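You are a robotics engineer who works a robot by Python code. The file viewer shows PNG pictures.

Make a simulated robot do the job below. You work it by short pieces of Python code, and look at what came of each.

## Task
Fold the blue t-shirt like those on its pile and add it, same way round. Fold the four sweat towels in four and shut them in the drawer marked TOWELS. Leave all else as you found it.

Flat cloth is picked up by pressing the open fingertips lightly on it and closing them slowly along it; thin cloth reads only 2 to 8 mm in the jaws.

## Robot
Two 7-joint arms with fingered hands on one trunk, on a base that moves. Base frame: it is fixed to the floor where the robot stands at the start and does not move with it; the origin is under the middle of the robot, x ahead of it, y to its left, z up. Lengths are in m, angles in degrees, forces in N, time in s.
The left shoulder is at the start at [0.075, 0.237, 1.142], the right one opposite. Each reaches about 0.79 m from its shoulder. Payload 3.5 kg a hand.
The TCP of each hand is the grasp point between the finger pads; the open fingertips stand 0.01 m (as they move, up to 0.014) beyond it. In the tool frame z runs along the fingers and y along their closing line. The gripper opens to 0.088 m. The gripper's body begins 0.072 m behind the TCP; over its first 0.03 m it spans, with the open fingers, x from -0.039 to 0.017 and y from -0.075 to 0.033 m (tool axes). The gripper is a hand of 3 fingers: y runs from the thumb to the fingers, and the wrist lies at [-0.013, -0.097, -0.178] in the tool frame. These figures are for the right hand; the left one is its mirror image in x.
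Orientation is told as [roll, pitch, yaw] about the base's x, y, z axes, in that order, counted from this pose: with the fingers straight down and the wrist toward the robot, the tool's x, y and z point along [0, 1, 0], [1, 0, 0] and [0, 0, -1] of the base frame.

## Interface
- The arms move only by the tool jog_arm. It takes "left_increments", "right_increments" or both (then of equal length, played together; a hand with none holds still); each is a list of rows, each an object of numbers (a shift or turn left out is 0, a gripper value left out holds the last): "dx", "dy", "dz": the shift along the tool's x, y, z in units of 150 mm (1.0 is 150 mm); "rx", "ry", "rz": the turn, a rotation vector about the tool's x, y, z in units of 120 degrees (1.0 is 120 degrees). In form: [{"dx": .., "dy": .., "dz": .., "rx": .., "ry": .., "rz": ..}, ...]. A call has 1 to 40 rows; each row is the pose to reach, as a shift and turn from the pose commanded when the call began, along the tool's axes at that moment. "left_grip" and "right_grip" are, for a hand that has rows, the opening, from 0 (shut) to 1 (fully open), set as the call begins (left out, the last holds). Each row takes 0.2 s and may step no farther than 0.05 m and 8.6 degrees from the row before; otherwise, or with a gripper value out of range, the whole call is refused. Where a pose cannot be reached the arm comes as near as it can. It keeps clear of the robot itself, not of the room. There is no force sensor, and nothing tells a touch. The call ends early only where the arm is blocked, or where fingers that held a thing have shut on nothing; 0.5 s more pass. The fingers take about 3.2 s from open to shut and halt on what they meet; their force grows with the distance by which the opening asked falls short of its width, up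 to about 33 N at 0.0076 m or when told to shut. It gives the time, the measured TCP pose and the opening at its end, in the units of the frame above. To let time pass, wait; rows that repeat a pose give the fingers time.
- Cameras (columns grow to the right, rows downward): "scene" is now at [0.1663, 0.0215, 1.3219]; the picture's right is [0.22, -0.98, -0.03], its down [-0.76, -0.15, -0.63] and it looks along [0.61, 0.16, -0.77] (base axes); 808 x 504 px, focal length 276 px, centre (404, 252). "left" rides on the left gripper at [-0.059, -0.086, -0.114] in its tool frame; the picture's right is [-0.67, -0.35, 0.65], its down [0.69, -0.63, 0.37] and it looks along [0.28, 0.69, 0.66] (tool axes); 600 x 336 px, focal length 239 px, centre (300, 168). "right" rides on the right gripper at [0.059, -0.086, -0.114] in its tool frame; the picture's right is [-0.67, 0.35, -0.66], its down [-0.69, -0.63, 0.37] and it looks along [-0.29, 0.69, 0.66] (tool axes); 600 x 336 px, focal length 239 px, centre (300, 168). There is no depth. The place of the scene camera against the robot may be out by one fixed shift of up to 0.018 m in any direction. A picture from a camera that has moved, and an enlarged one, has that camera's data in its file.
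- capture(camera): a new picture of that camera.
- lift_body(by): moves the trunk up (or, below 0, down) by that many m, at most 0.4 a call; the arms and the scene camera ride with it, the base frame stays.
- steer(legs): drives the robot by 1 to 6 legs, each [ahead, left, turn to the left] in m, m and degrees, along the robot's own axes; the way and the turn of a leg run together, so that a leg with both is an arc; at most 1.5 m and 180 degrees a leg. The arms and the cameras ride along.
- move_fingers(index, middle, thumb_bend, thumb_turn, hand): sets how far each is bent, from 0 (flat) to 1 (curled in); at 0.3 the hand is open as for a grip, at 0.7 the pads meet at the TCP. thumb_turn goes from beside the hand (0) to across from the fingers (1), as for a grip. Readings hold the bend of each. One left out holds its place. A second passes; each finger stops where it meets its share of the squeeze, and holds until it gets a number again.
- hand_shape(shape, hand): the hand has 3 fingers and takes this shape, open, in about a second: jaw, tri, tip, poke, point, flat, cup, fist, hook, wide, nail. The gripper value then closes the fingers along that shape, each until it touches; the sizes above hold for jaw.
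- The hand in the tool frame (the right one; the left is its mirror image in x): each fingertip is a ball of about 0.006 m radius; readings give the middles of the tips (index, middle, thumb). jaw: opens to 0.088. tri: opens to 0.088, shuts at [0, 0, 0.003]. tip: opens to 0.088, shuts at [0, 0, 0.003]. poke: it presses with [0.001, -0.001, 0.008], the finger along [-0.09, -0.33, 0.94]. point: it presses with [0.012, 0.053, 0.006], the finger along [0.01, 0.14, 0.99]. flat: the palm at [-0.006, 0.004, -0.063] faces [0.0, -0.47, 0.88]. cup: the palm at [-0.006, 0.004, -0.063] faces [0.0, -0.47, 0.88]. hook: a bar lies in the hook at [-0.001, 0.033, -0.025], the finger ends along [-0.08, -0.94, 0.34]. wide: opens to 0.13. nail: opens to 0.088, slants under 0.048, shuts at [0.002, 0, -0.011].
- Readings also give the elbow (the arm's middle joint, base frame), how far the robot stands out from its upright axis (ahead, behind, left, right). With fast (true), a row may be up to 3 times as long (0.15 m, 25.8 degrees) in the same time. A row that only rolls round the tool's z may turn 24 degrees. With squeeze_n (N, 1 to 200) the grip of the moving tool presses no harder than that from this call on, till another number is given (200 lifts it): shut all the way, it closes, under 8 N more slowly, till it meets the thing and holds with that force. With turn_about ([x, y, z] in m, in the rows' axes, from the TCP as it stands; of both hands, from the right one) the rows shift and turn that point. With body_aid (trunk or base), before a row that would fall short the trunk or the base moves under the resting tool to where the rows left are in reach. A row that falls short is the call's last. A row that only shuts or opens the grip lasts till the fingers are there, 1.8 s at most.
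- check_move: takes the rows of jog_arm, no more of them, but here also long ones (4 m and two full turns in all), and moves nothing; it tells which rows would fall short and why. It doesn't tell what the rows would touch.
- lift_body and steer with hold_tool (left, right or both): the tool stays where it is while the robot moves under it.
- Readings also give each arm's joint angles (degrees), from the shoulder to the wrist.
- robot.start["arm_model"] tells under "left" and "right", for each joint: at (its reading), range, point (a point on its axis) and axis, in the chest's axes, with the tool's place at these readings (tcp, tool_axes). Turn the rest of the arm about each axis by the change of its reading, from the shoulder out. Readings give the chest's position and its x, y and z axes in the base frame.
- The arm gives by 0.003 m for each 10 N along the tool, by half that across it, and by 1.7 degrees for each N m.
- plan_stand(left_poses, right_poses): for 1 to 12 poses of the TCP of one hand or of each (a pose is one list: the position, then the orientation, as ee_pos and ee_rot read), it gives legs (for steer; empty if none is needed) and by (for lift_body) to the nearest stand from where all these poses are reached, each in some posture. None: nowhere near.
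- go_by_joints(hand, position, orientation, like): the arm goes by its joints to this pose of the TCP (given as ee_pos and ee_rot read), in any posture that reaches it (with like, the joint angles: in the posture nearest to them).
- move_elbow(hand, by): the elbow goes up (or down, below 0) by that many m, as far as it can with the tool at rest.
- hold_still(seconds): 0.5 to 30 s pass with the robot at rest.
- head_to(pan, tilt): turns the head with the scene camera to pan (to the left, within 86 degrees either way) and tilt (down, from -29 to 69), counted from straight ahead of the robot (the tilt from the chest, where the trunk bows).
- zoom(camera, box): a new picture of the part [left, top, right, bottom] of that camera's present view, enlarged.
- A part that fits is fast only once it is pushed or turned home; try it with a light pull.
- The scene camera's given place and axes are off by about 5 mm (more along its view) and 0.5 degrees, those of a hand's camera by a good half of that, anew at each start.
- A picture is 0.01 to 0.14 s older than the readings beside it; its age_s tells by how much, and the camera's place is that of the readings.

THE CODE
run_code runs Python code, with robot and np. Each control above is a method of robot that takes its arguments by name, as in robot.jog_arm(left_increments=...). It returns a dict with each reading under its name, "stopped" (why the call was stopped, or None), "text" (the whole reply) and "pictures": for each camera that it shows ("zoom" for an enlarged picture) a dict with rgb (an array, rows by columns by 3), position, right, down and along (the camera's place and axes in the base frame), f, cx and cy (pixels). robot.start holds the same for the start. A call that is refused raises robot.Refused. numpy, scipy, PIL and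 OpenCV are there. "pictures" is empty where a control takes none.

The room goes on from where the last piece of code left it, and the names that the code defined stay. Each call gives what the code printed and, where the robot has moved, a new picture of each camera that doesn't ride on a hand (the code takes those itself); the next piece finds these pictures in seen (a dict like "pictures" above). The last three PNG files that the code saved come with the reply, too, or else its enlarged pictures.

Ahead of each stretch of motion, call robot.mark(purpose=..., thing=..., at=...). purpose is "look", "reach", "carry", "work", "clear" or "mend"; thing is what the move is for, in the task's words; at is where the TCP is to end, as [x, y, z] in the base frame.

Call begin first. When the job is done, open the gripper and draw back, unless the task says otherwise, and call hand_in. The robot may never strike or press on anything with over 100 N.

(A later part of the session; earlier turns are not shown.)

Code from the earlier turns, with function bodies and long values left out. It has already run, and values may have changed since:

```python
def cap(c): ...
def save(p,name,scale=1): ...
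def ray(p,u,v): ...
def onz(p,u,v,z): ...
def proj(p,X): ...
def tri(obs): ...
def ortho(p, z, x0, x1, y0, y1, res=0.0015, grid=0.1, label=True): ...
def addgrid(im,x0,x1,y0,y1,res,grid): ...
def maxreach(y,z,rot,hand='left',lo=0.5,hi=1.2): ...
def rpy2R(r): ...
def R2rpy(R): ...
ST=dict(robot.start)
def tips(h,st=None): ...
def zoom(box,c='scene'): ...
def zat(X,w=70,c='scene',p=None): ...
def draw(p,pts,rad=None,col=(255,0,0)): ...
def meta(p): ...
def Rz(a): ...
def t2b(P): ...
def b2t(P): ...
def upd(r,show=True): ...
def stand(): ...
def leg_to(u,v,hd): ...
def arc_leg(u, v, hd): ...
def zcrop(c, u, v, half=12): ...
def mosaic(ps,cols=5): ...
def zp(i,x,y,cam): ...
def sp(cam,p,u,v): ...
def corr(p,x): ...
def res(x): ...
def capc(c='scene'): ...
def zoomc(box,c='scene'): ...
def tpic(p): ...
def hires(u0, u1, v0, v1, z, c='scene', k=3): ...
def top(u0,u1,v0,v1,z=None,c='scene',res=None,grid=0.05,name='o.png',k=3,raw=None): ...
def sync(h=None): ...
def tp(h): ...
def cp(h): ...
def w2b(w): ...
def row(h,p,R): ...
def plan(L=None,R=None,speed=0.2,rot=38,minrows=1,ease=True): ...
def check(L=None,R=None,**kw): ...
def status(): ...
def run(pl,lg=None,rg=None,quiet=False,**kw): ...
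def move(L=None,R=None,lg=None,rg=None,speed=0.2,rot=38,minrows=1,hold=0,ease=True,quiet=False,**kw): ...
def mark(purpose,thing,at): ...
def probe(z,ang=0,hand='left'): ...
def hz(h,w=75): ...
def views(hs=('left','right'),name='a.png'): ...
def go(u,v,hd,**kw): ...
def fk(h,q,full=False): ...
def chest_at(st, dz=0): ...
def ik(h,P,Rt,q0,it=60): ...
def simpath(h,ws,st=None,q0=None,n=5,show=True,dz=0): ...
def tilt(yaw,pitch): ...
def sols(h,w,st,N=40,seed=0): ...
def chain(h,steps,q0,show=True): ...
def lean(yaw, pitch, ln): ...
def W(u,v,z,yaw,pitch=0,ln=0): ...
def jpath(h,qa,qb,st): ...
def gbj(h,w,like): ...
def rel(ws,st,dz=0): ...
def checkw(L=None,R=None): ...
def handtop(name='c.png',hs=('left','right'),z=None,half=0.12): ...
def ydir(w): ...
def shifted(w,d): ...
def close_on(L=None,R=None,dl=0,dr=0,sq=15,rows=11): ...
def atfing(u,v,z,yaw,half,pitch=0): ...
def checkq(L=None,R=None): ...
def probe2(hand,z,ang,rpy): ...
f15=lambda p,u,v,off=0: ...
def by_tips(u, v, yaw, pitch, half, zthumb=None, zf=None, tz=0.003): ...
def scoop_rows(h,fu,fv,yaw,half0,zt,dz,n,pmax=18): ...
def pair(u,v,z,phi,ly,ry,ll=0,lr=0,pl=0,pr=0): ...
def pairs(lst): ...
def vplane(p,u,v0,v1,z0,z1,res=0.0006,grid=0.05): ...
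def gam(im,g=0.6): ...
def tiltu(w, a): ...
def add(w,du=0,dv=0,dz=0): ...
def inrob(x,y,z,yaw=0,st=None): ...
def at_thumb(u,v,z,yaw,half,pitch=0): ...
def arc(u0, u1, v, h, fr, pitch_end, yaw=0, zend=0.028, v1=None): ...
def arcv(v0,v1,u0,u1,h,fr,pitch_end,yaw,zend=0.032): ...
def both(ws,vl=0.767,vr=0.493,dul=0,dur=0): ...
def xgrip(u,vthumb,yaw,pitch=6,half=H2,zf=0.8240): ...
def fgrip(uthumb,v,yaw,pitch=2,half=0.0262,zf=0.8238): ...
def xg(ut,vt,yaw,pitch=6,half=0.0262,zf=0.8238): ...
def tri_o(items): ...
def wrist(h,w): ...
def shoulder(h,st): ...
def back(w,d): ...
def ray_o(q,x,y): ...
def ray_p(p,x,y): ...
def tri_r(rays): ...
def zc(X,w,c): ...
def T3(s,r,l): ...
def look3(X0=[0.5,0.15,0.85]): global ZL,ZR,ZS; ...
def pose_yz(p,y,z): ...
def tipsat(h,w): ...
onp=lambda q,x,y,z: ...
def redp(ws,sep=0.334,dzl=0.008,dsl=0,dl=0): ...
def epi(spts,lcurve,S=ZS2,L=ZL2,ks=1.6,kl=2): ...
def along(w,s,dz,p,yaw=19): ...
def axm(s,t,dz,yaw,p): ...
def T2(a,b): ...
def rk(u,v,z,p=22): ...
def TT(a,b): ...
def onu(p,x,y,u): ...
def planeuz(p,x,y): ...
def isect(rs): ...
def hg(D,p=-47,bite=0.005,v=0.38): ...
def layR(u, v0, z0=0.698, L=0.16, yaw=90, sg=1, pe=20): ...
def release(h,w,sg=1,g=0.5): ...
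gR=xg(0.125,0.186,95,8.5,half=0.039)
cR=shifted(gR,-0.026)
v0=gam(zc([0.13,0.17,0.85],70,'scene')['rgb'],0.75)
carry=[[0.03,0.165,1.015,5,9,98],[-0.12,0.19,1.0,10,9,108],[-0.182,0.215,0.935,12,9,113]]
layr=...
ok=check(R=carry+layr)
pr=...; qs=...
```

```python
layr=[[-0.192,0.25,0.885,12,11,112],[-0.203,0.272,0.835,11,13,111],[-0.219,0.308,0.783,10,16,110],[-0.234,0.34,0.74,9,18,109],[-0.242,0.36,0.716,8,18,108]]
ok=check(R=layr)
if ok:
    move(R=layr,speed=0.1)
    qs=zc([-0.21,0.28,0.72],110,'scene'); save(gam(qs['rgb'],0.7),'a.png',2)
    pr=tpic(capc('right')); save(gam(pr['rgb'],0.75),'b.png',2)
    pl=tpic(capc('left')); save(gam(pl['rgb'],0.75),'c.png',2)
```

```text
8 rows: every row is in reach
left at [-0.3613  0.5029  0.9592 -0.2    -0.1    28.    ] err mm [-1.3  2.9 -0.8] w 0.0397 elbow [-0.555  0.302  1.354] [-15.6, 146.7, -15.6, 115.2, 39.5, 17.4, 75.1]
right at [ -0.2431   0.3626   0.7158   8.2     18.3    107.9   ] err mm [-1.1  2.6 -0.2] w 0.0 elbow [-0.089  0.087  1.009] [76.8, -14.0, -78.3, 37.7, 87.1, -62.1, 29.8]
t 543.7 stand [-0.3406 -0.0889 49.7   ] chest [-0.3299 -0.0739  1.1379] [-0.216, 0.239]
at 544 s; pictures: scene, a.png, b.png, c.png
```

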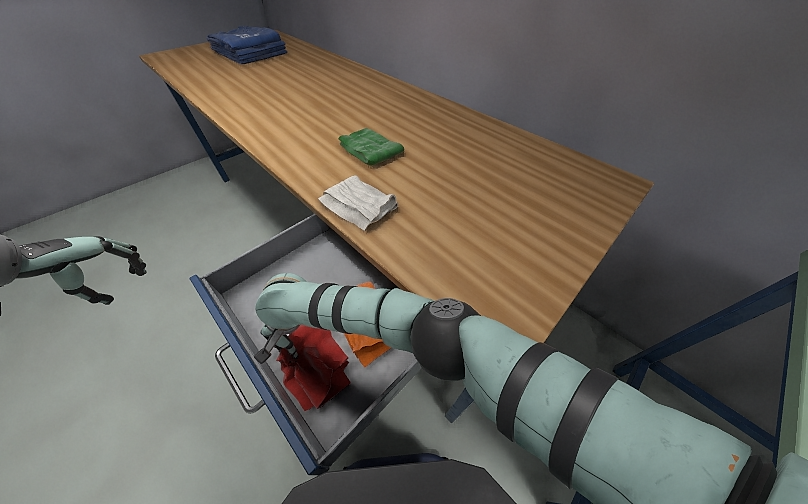

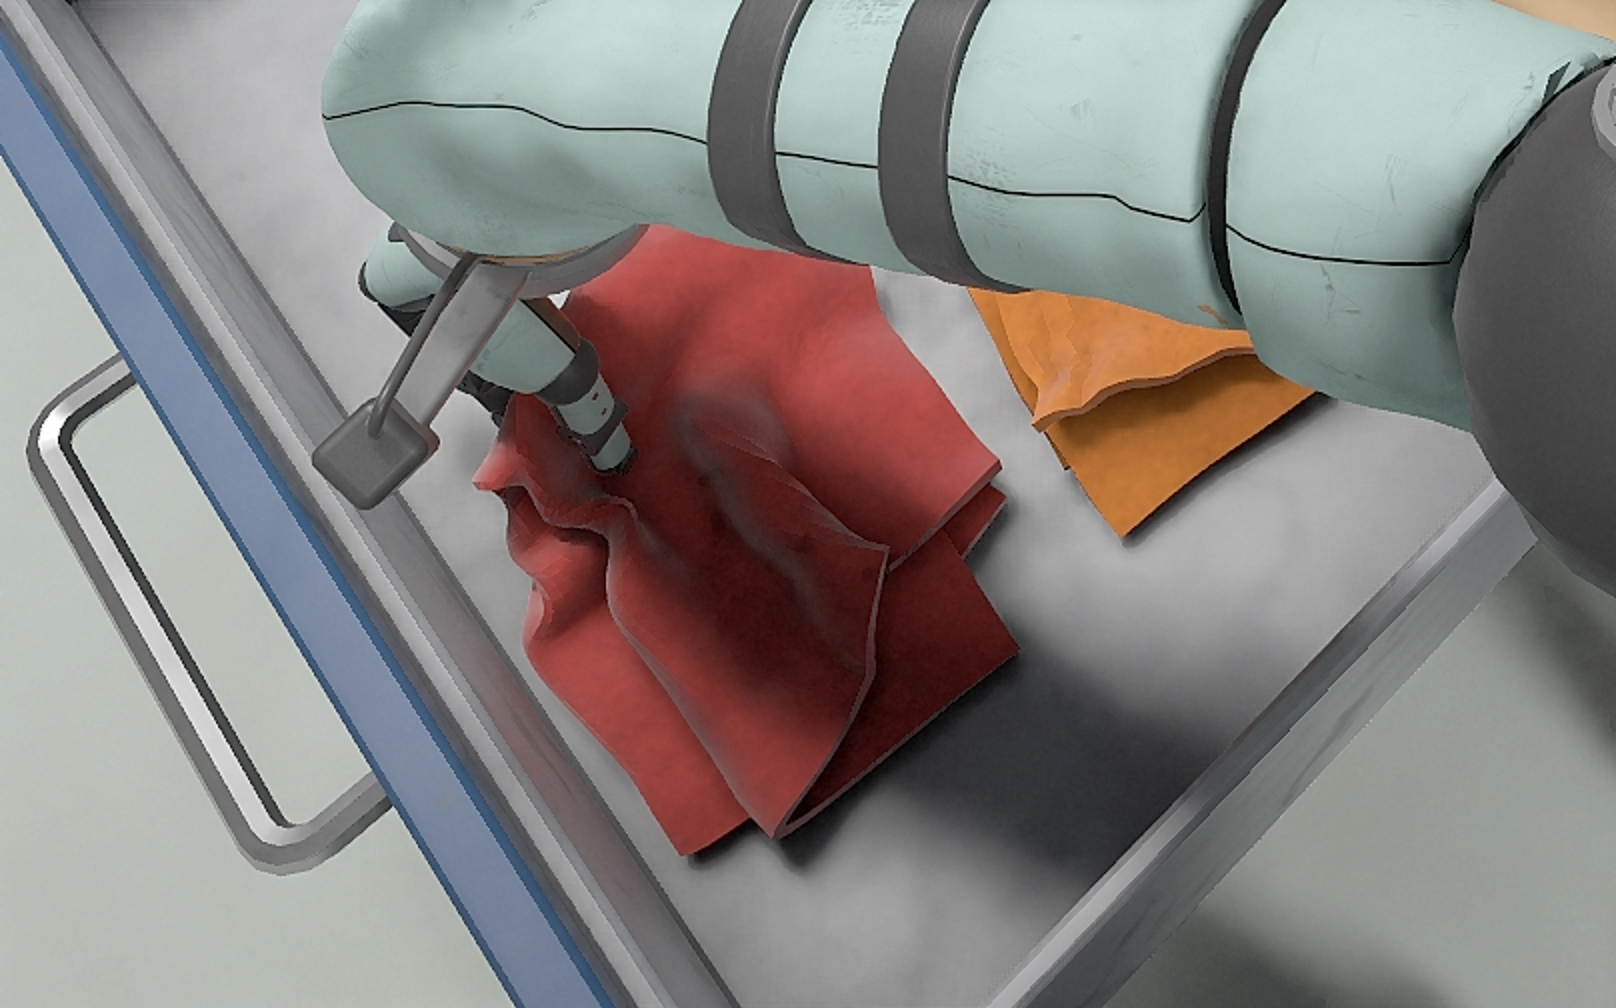

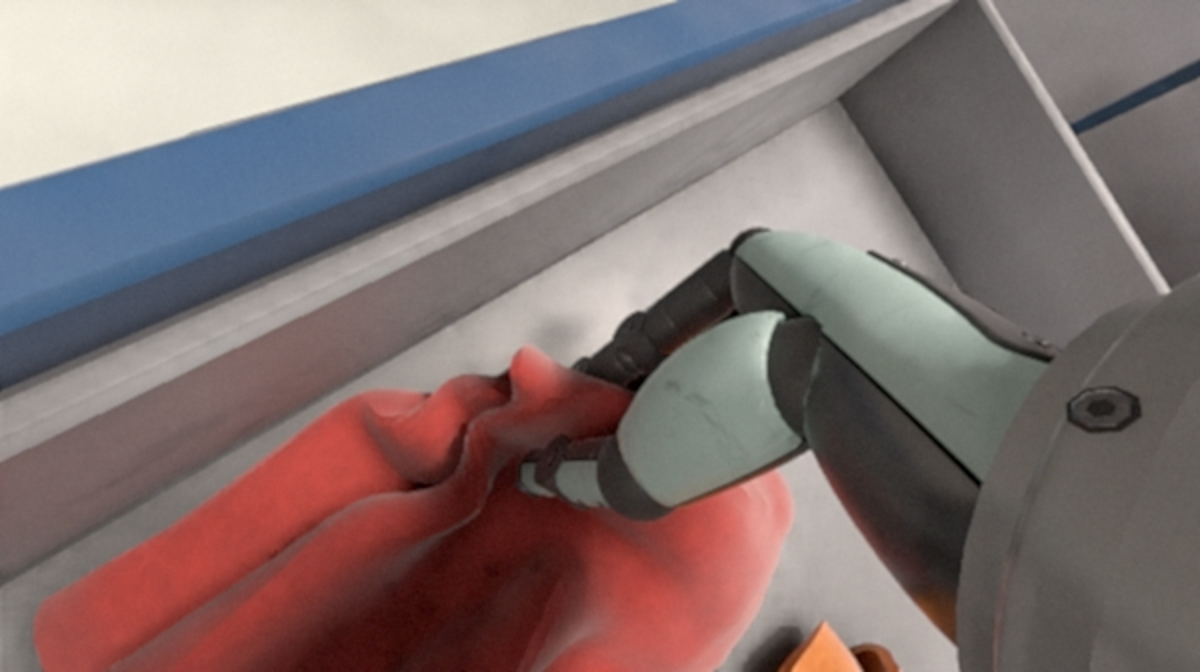

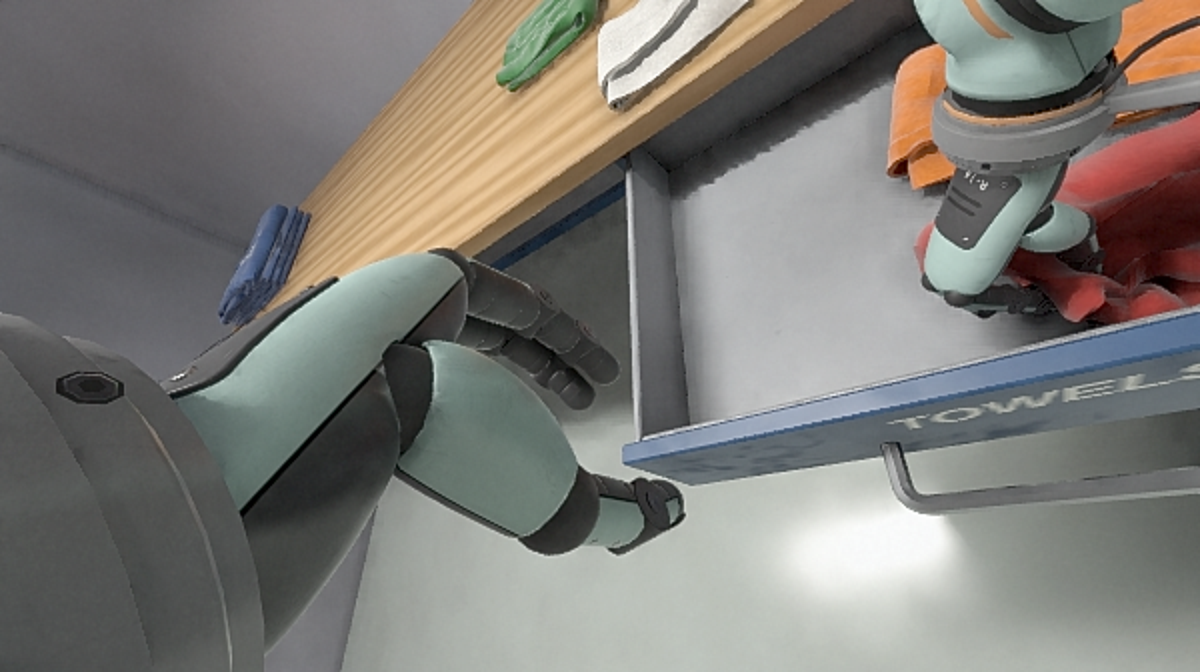

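```python
mark('clear','red sweat towel',[-0.16,0.33,0.90])
w=layr[-1]; w1=[w[0]-0.003,w[1]+0.018,w[2]+0.008,6,16,104]
print(checkq(R=[w1,add(w1,0,0.012,0.05),W(-0.13,0.33,0.88,90,10)]))
move(R=[w1],rg=0.66,minrows=9,ease=False,quiet=True)
move(R=[add(w1,0.003,0.012,0.05),W(-0.20,0.37,0.84,95,12),W(-0.07,0.30,0.92,85,10)],speed=0.2)
qs=zc([-0.21,0.30,0.72],100,'scene'); save(gam(qs['rgb'],0.7),'a.png',2)
pr=tpic(capc('right')); save(gam(pr['rgb'],0.75),'b.png',2)
top(-0.33,0.03,0.12,0.56,z=0.712,name='o.png')
```

```text
right hand would fall short: row 1, 2 (row 1: the arm would meet the robot's body; short by 0.01 m and 2.0 degrees; another p
time_s: 546.1
left_ee_pos: [0.3453, -0.0423, 0.959]
left_ee_rot: [-0.2, -0.1, 34.2]
left_grip_width: 0.0397
left_shape: jaw
left_bend: [0.52, 0.52, 0.53, 1.0]
left_fingertips: [[-0.0043, 0.0262, 0.003], [0.0094, 0.0261, 0.003], [0.0003, -0.0262, 0.0022]]
left_joint angles: [-15.8, 146.6, -15.5, 115.2, 39.5, 17.3, 75.1]
left_elbow: [0.175, -0.263, 1.354]
right_ee_pos: [0.4774, -0.1615, 0.7196]
right_ee_rot: [7.0, 17.1, 112.0]
right_grip_width: 0.0567
right_shape: jaw
right_bend: [0.44, 0.43, 0.45, 0.99]
right_fingertips: [[0.0048, 0.0346, 0.0029], [-0.0082, 0.0354, 0.004], [0.0004, -0.0359, 0.0017]]
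right_joint angles: [79.0, -14.2, -82.3, 37.5, 88.4, -59.1, 32.4]
right_elbow: [0.659, -0.424, 1.017]
right hand out of reach, approached as far as the arm can: row 6 (row 6: the arm would meet the robot's body; short by 0.003 m and 1.0 degrees)
right joints allow a turn about the tool's z of: [0.0, 0.0]
trunk travel left (down, up): [-0.216, 0.239]
robot x, y, heading: [0.4299, -0.6288, 55.9]
stands out: [0.5, 0.26, 0.5, 0.32]
chest position: [0.4387, -0.6124, 1.1385]
chest axes: [[0.5525, 0.8192, -0.1536], [-0.8292, 0.5589, -0.002], [0.0842, 0.1285, 0.9881]]
head pan, tilt: [-5.0, 42.0]
left at [-0.3617  0.5035  0.9587 -0.2    -0.1    28.    ] err mm [-0.3  0.2 -0.3] w 0.0397 elbow [-0.555  0.303  1.354] [-15.8, 146.4, -15.6, 115.0, 39.4, 17.5, 75.0]
right at [-0.0707  0.3001  0.9212  0.1     9.9    85.2   ] err mm [-0.7  0.1  1.2] w 0.0567 elbow [0.118 0.015 1.168] [97.9, 35.0, -83.7, 101.6, 89.3, -74.5, 79.4]
t 548.4 stand [-0.3406 -0.0889 49.7   ] chest [-0.3293 -0.0738  1.1384] [-0.216, 0.239]
at 548 s; pictures: scene, a.png, b.png, o.png
```

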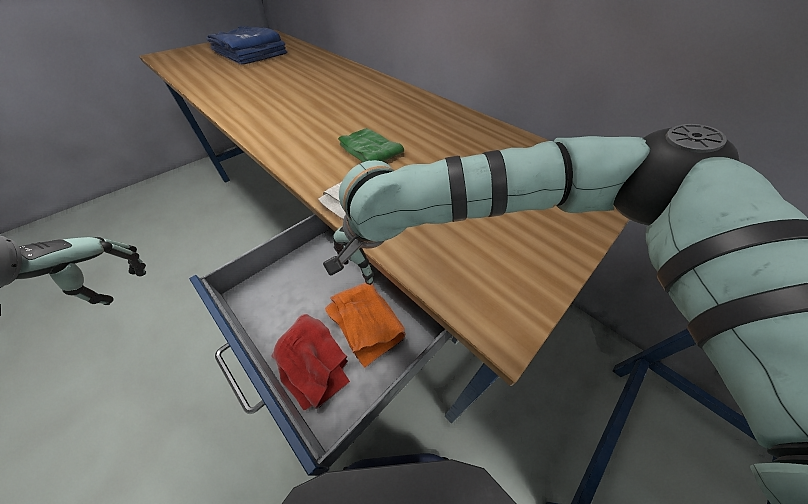

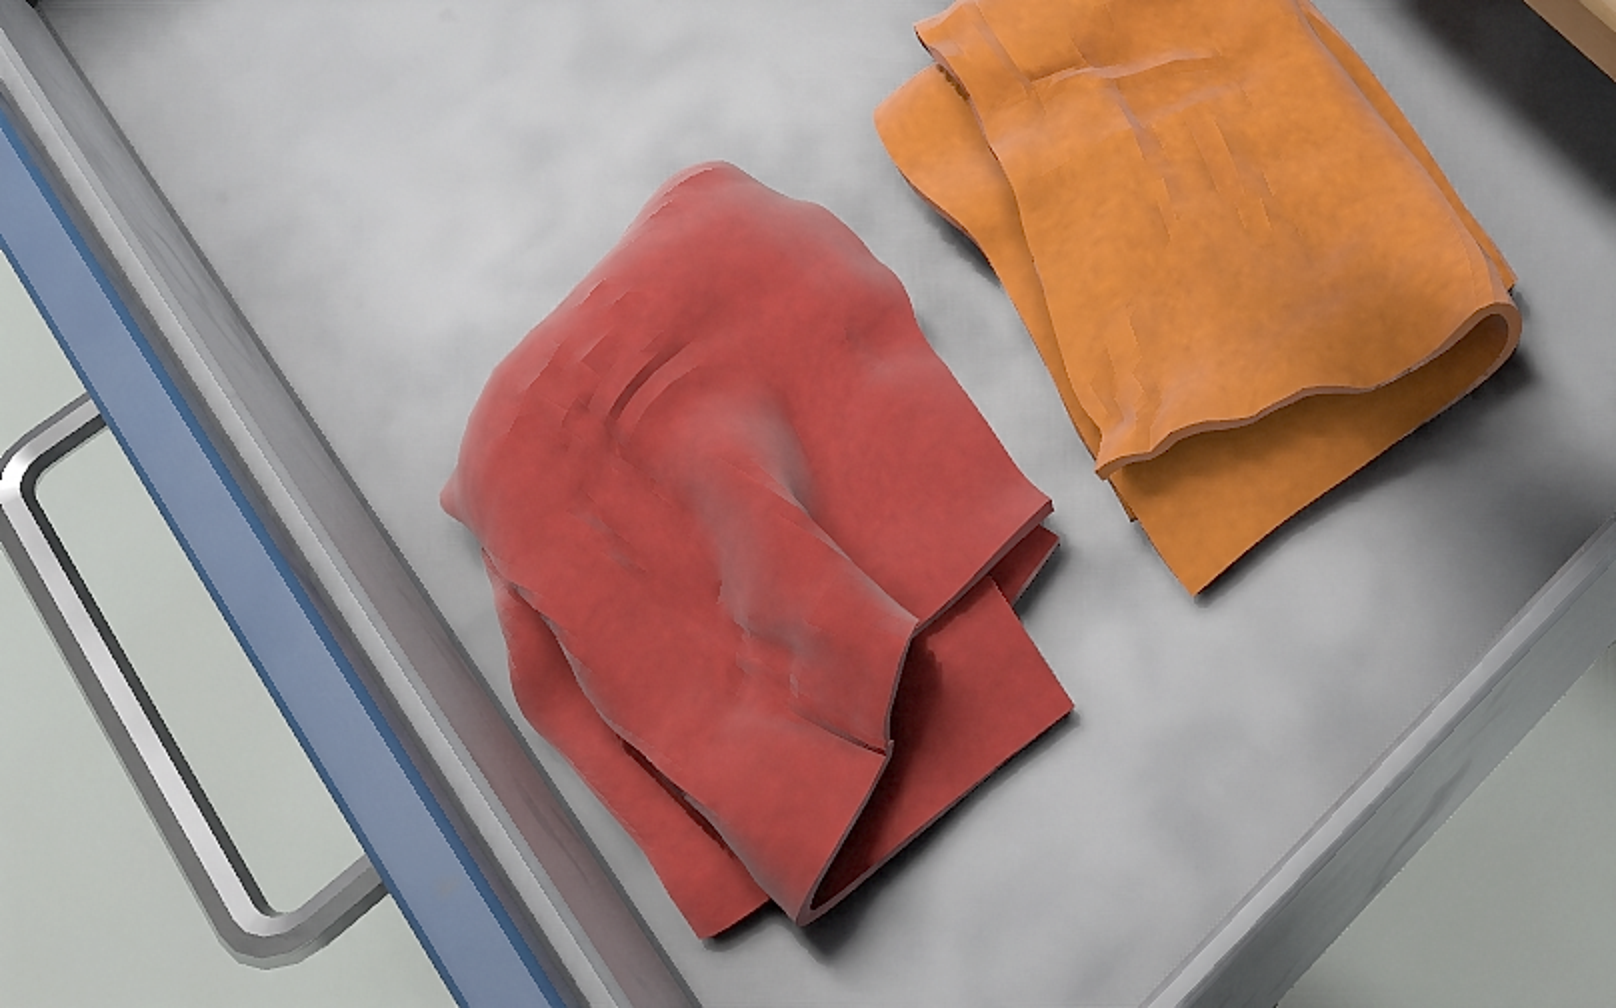

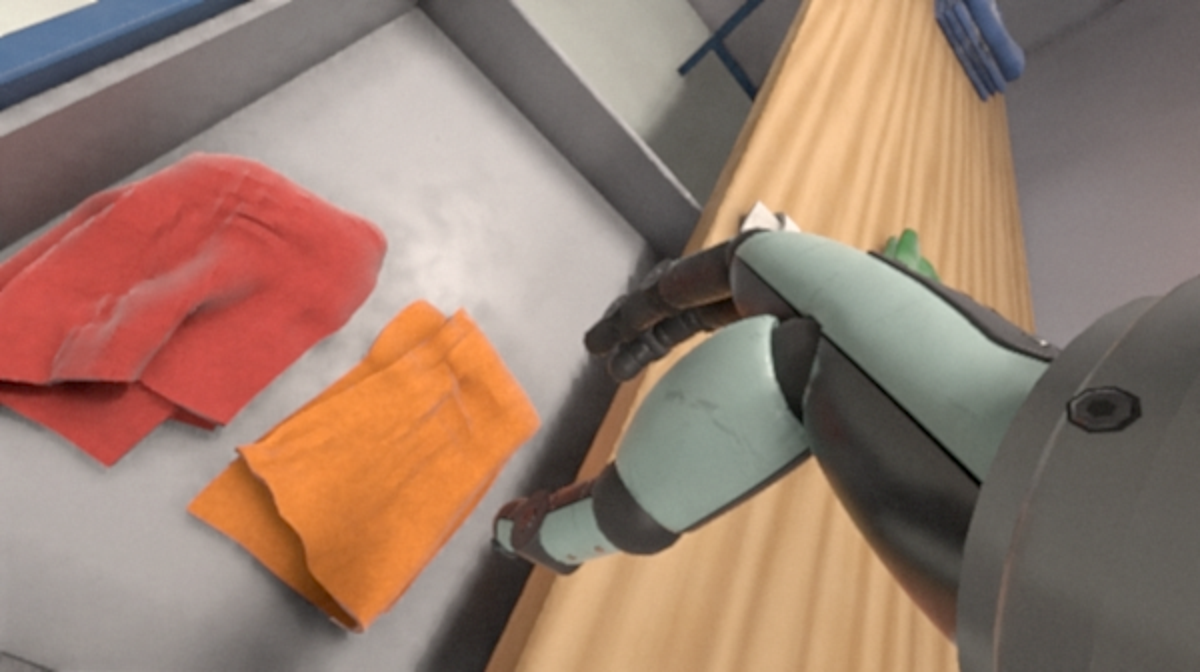

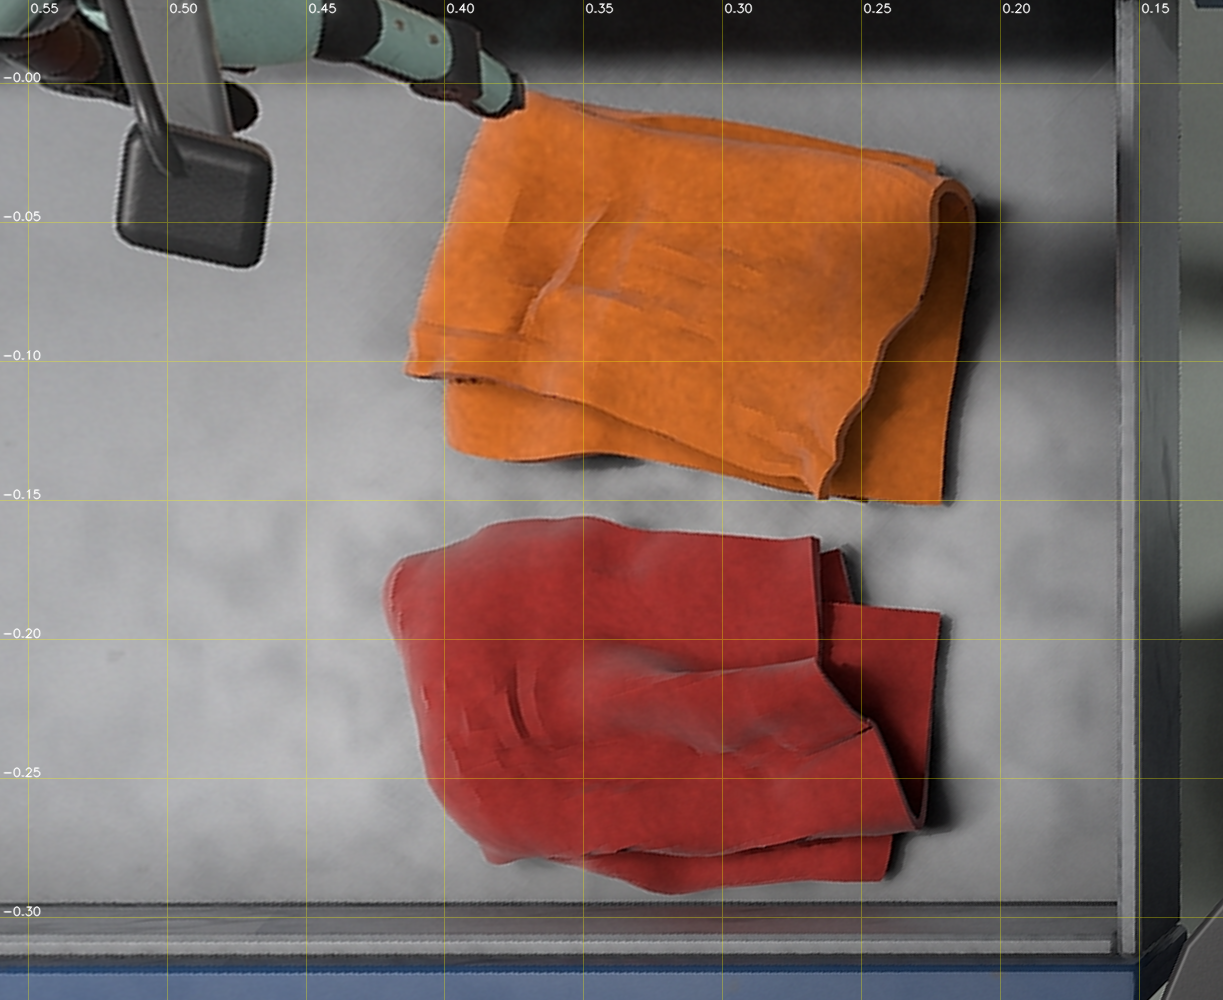

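```python
ql=zc([-0.22,0.34,0.72],90,'left'); save(gam(ql['rgb'],0.7),'a.png',2)
qr=zc([-0.22,0.30,0.72],110,'right'); save(gam(qr['rgb'],0.7),'b.png',2)
print(ql['position'],qr['position'])
```

```text
[-0.4093  0.4109  1.0748] [-0.1327  0.2413  1.0492]
at 548 s; pictures: a.png, b.png
```

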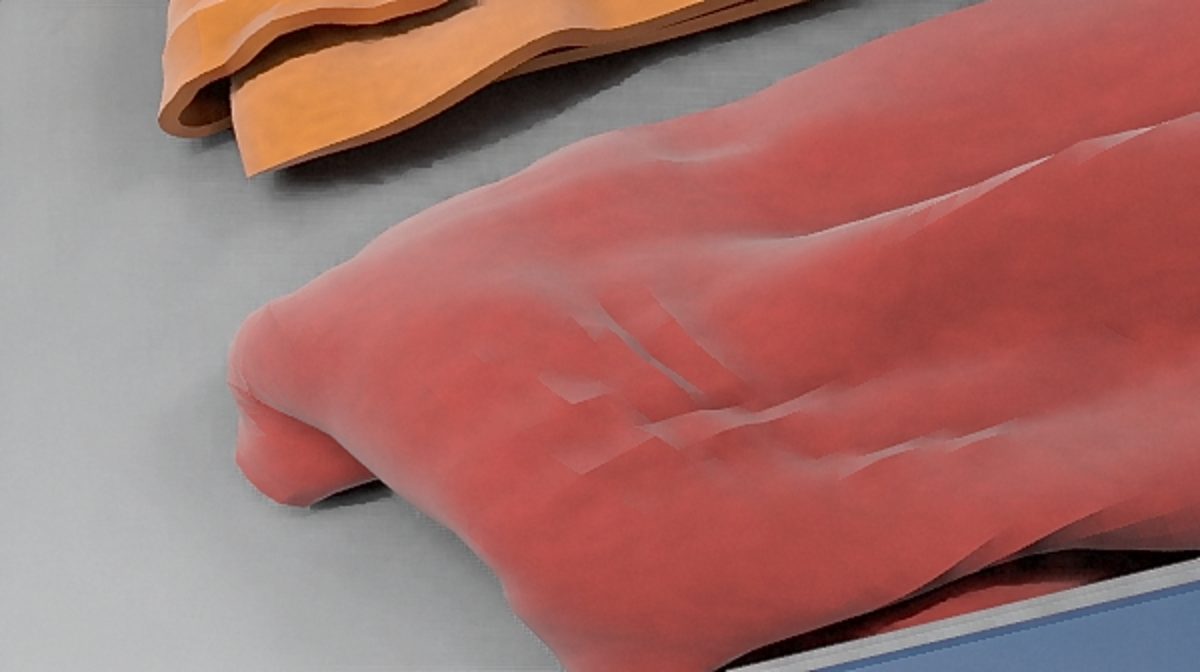

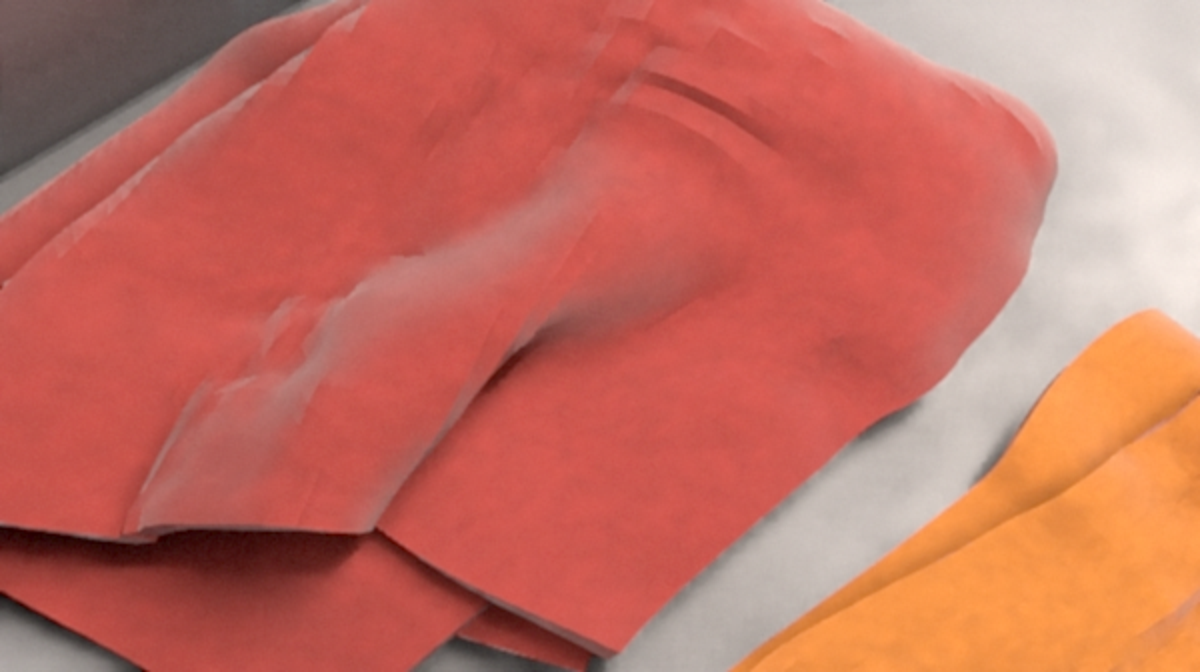

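```python
def t3(*pp): return tri_r([ray_p(p,x/2,y/2) for p,x,y in pp])
print('ridge end',t3((qs,915,625),(qr,377,528)))
print('kink',t3((qs,888,750),(qr,140,535)))
print('L4 corner',t3((qs,1052,503),(qr,613,652)))
print('crease',t3((qs,622,405),(qr,650,75),(ql,700,392)),t3((qs,675,350),(qr,760,135),(ql,612,315)))
print('spine far end',t3((qs,690,170),(qr,1030,115),(ql,240,350)))
print('orange corner',t3((qs,875,115),(ql,252,175),(qr,1150,310)))
print('L3 corner',t3((qs,1073,708),(pr,110,466)),'orange L3',t3((qs,1196,595),(pr,188,510)))
```

```text
ridge end (array([-0.2068,  0.2646,  0.7149]), [0.0018, 0.0018])
kink (array([-0.2296,  0.2451,  0.7141]), [0.0011, 0.0011])
L4 corner (array([-0.1622,  0.2662,  0.7121]), [0.0012, 0.0012])
crease (array([-0.2312,  0.3574,  0.7392]), [0.0003, 0.0002, 0.0002]) (array([-0.2112,  0.3621,  0.7378]), [0.0023, 0.0011, 0.0014])
spine far end (array([-0.1793,  0.4161,  0.7213]), [0.0018, 0.0006, 0.0019])
orange corner (array([-0.1269,  0.4009,  0.7084]), [0.0031, 0.0031, 0.0016])
L3 corner (array([-0.1889,  0.2255,  0.6961]), [0.0015, 0.0015]) orange L3 (array([-0.1474,  0.2241,  0.6992]), [0.0019, 0.0019])
at 548 s; pictures: none, as the robot has not moved
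```

```python
def pt(u,v,z,yaw=85,p=12): return by_tips(u,v,yaw,p,0.006,zf=z)
pO=[pt(-0.088,0.285,0.79),pt(-0.09,0.278,0.735),pt(-0.09,0.275,0.7115)]
dO=[pt(-0.076,0.235,0.7115)]
pR=[pt(-0.078,0.235,0.745),pt(-0.15,0.26,0.775),pt(-0.222,0.278,0.745),pt(-0.225,0.276,0.7135)]
dR=[pt(-0.218,0.226,0.7135)]
check(R=pO+dO+pR+dR+[pt(-0.218,0.23,0.80)])
q,e=simpath('right',pO+dO+pR+dR)
```

```text
17 rows: every row is in reach
r [-0.088  0.28   0.795  0.    12.    85.   ] [ 85.  28. -91.  97.  72. -69.  83.] err 0.000 elbow [0.1  0.02 1.09]
r [-0.09   0.273  0.74   0.    12.    85.   ] [ 79.  25. -93.  92.  64. -64.  82.] err 0.000 elbow [0.09 0.02 1.05]
r [-0.09   0.27   0.716  0.    12.    85.   ] [ 76.  23. -94.  89.  61. -62.  81.] err 0.000 elbow [0.09 0.02 1.03]
r [-0.076  0.23   0.716  0.    12.    85.   ] [ 75.  30. -95.  99.  57. -64.  85.] err 0.000 elbow [ 0.11 -0.01  1.04]
r [-0.078  0.23   0.75   0.    12.    85.   ] [ 78.  32. -94. 104.  62. -67.  87.] err 0.000 elbow [ 0.12 -0.01  1.06]
r [-0.15   0.255  0.78   0.    12.    85.   ] [ 83.  21. -92. 102.  68. -76.  96.] err 0.000 elbow [0.08 0.04 1.06]
r [-0.222  0.273  0.75   0.    12.    85.   ] [ 81.   7. -93.  90.  66. -78. 100.] err 0.000 elbow [0.02 0.07 1.04]
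r [-0.225  0.271  0.718  0.    12.    85.   ] [ 78.   5. -95.  86.  61. -75.  98.] err 0.000 elbow [0.01 0.06 1.02]
r [-0.218  0.221  0.718  0.    12.    85.   ] [ 76.  11. -98.  99.  58. -80. 107.] err 0.000 elbow [0.03 0.05 1.01]
at 548 s; pictures: scene
```

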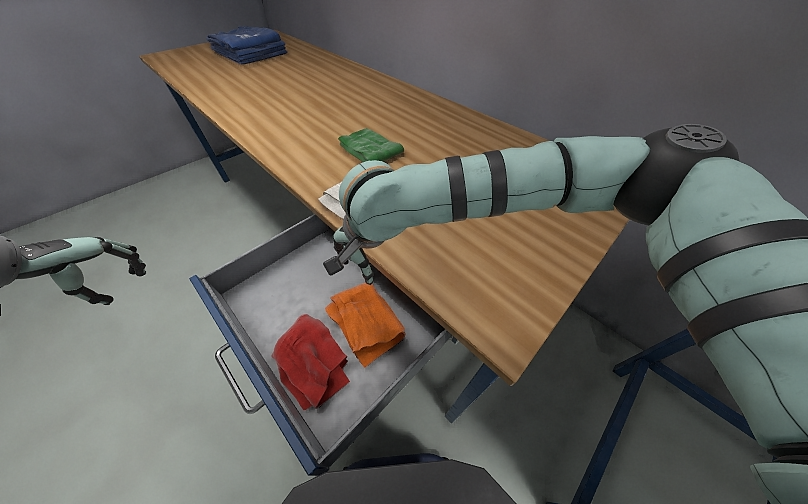

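```python
mark('carry','orange sweat towel',dO[-1])
move(R=pO,rg=0.0,speed=0.12,quiet=True,minrows=11)
print(b2t(tips('right')))
move(R=dO,speed=0.06)
print(b2t(tips('right')))
qs=zc([-0.14,0.28,0.72],120,'scene'); save(gam(qs['rgb'],0.7),'a.png',1.7)
save(gam(capc('right')['rgb'],0.75),'b.png',2)
```

```text
[[-0.0954  0.2701  0.7143]
 [-0.0815  0.2714  0.7135]
 [-0.0907  0.2614  0.7157]]
left at [-0.3615  0.5031  0.959  -0.2    -0.1    28.    ] err mm [-0.1 -0.2  0. ] w 0.0397 elbow [-0.555  0.303  1.354] [-16.0, 146.4, -15.5, 115.0, 39.4, 17.4, 75.0]
right at [-0.0761  0.2299  0.7175 -0.2    11.8    85.2   ] err mm [ 0.3 -0.1  1.1] w 0.0 elbow [ 0.115 -0.015  1.036] [74.5, 30.5, -94.9, 99.7, 56.9, -64.9, 86.1]
t 552.4 stand [-0.3406 -0.0889 49.7   ] chest [-0.3294 -0.0744  1.1388] [-0.216, 0.239]
[[-0.0812  0.2318  0.7134]
 [-0.0676  0.2268  0.715 ]
 [-0.0747  0.2277  0.7156]]
at 552 s; pictures: scene, a.png, b.png
```

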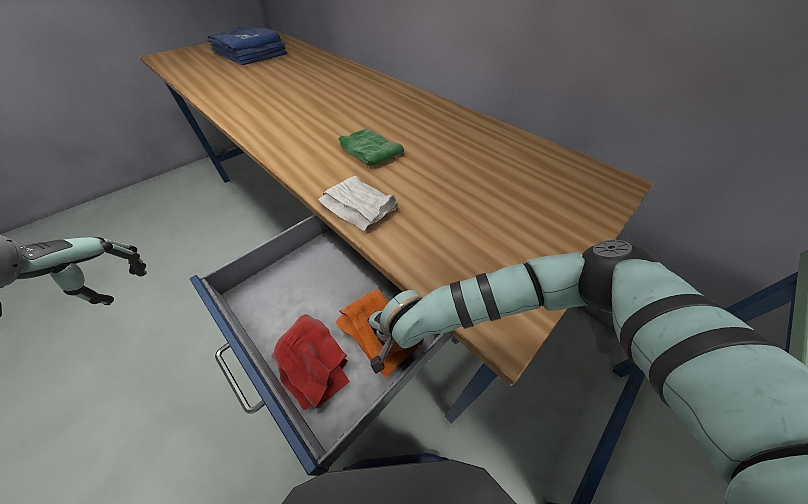

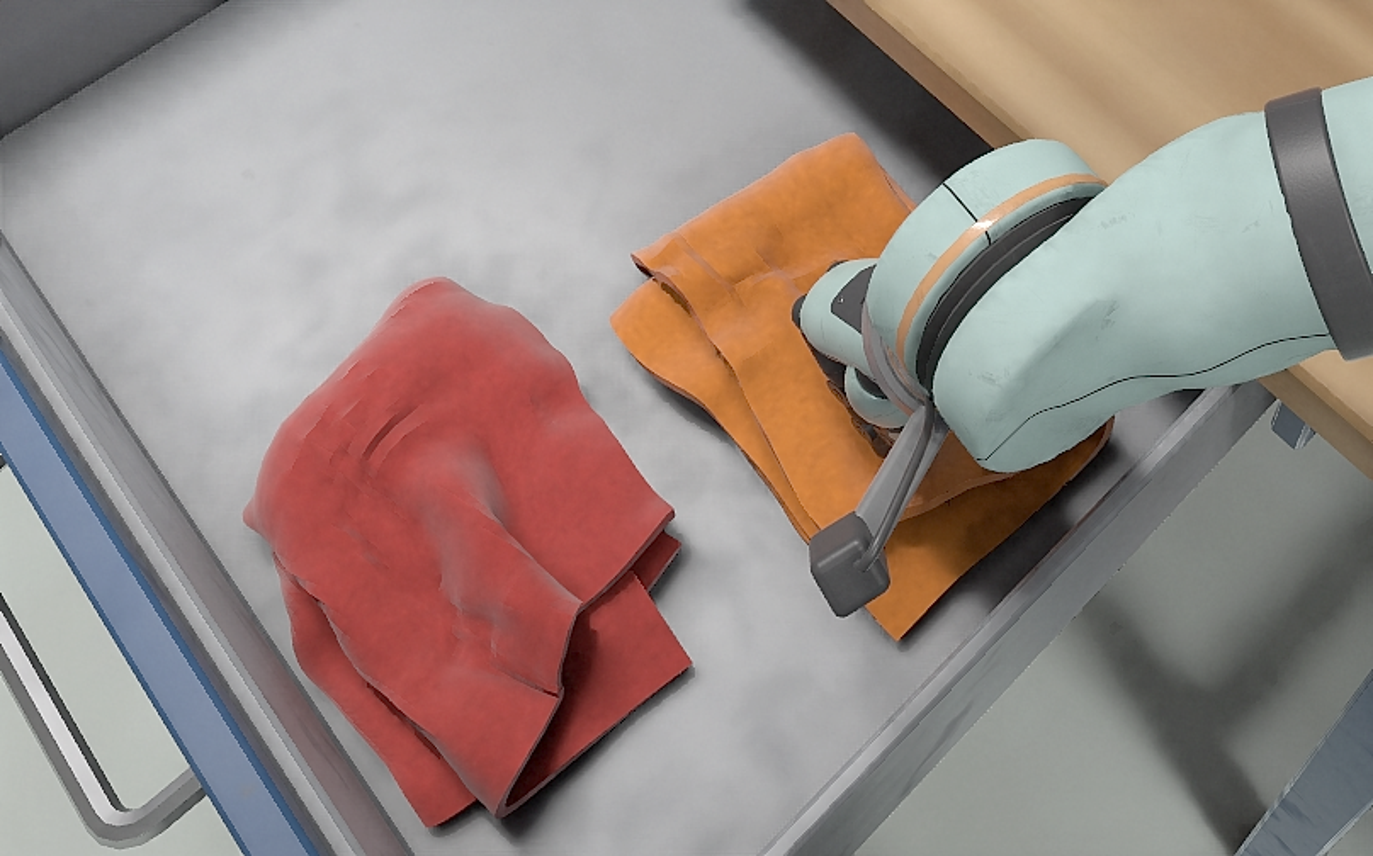

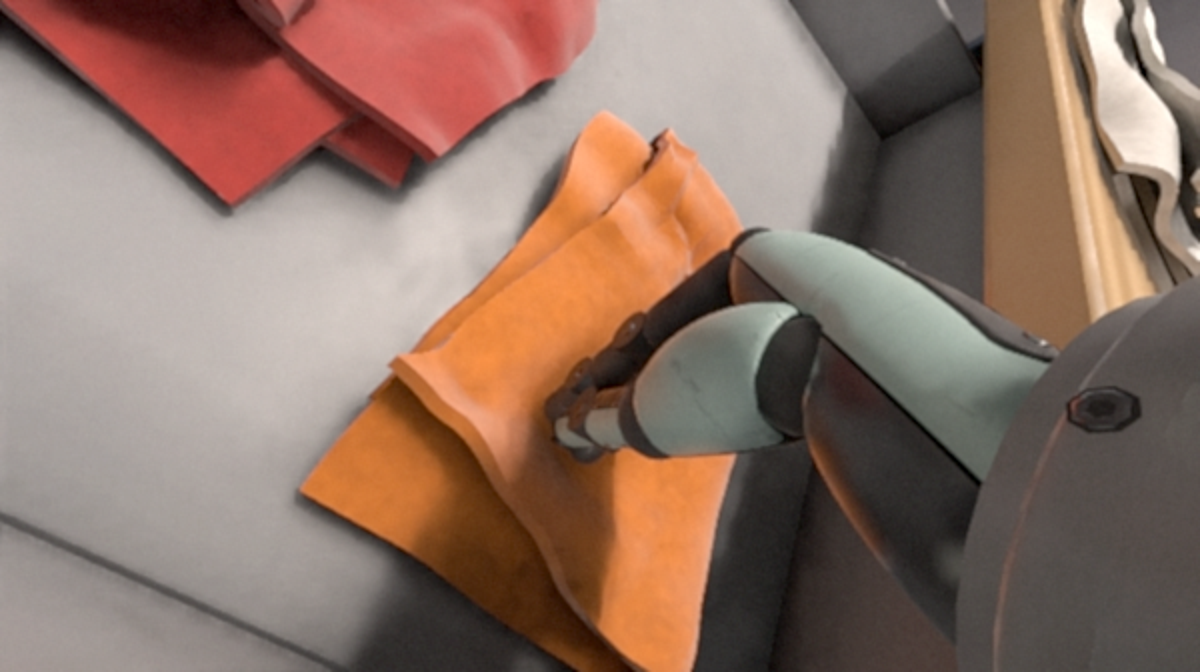

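```python
pR=[pt(-0.078,0.235,0.745),pt(-0.15,0.26,0.775),pt(-0.218,0.279,0.745),pt(-0.22,0.279,0.7135)]
dR=[pt(-0.212,0.226,0.7135)]
mark('carry','red sweat towel',dR[-1])
move(R=pR,speed=0.15,quiet=True)
print(b2t(tips('right')))
move(R=dR,speed=0.06,quiet=True)
print(b2t(tips('right')))
mark('clear','red sweat towel',[-0.12,0.22,0.93])
move(R=[pt(-0.212,0.226,0.75),W(-0.17,0.22,0.84,85,10),W(-0.03,0.22,0.95,80,8)],speed=0.2)
qs=zc([-0.16,0.28,0.72],110,'scene'); save(gam(qs['rgb'],0.7),'a.png',2)
save(gam(zc([-0.2,0.28,0.72],120,'right')['rgb'],0.7),'b.png',2)
top(-0.33,0.03,0.12,0.56,z=0.712,name='o.png')
```

```text
[[-0.2263  0.2734  0.717 ]
 [-0.2107  0.2696  0.717 ]
 [-0.2198  0.2738  0.7181]]
[[-0.2173  0.2212  0.7173]
 [-0.2027  0.2171  0.7166]
 [-0.2097  0.2229  0.7179]]
left at [-0.3613  0.5031  0.959  -0.2    -0.1    28.    ] err mm [ 0.1 -0.1  0. ] w 0.0397 elbow [-0.555  0.303  1.353] [-15.7, 146.5, -15.7, 115.1, 39.4, 17.6, 75.0]
right at [-0.0305  0.2207  0.9501 -0.2     8.     80.2   ] err mm [-0.5  0.7  0.1] w 0.0 elbow [ 0.164 -0.061  1.18 ] [94.7, 51.9, -79.0, 121.9, 88.8, -81.4, 89.4]
t 559.6 stand [-0.3406 -0.0889 49.7   ] chest [-0.329  -0.0741  1.1381] [-0.216, 0.239]
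at 560 s; pictures: scene, a.png, b.png, o.png
```

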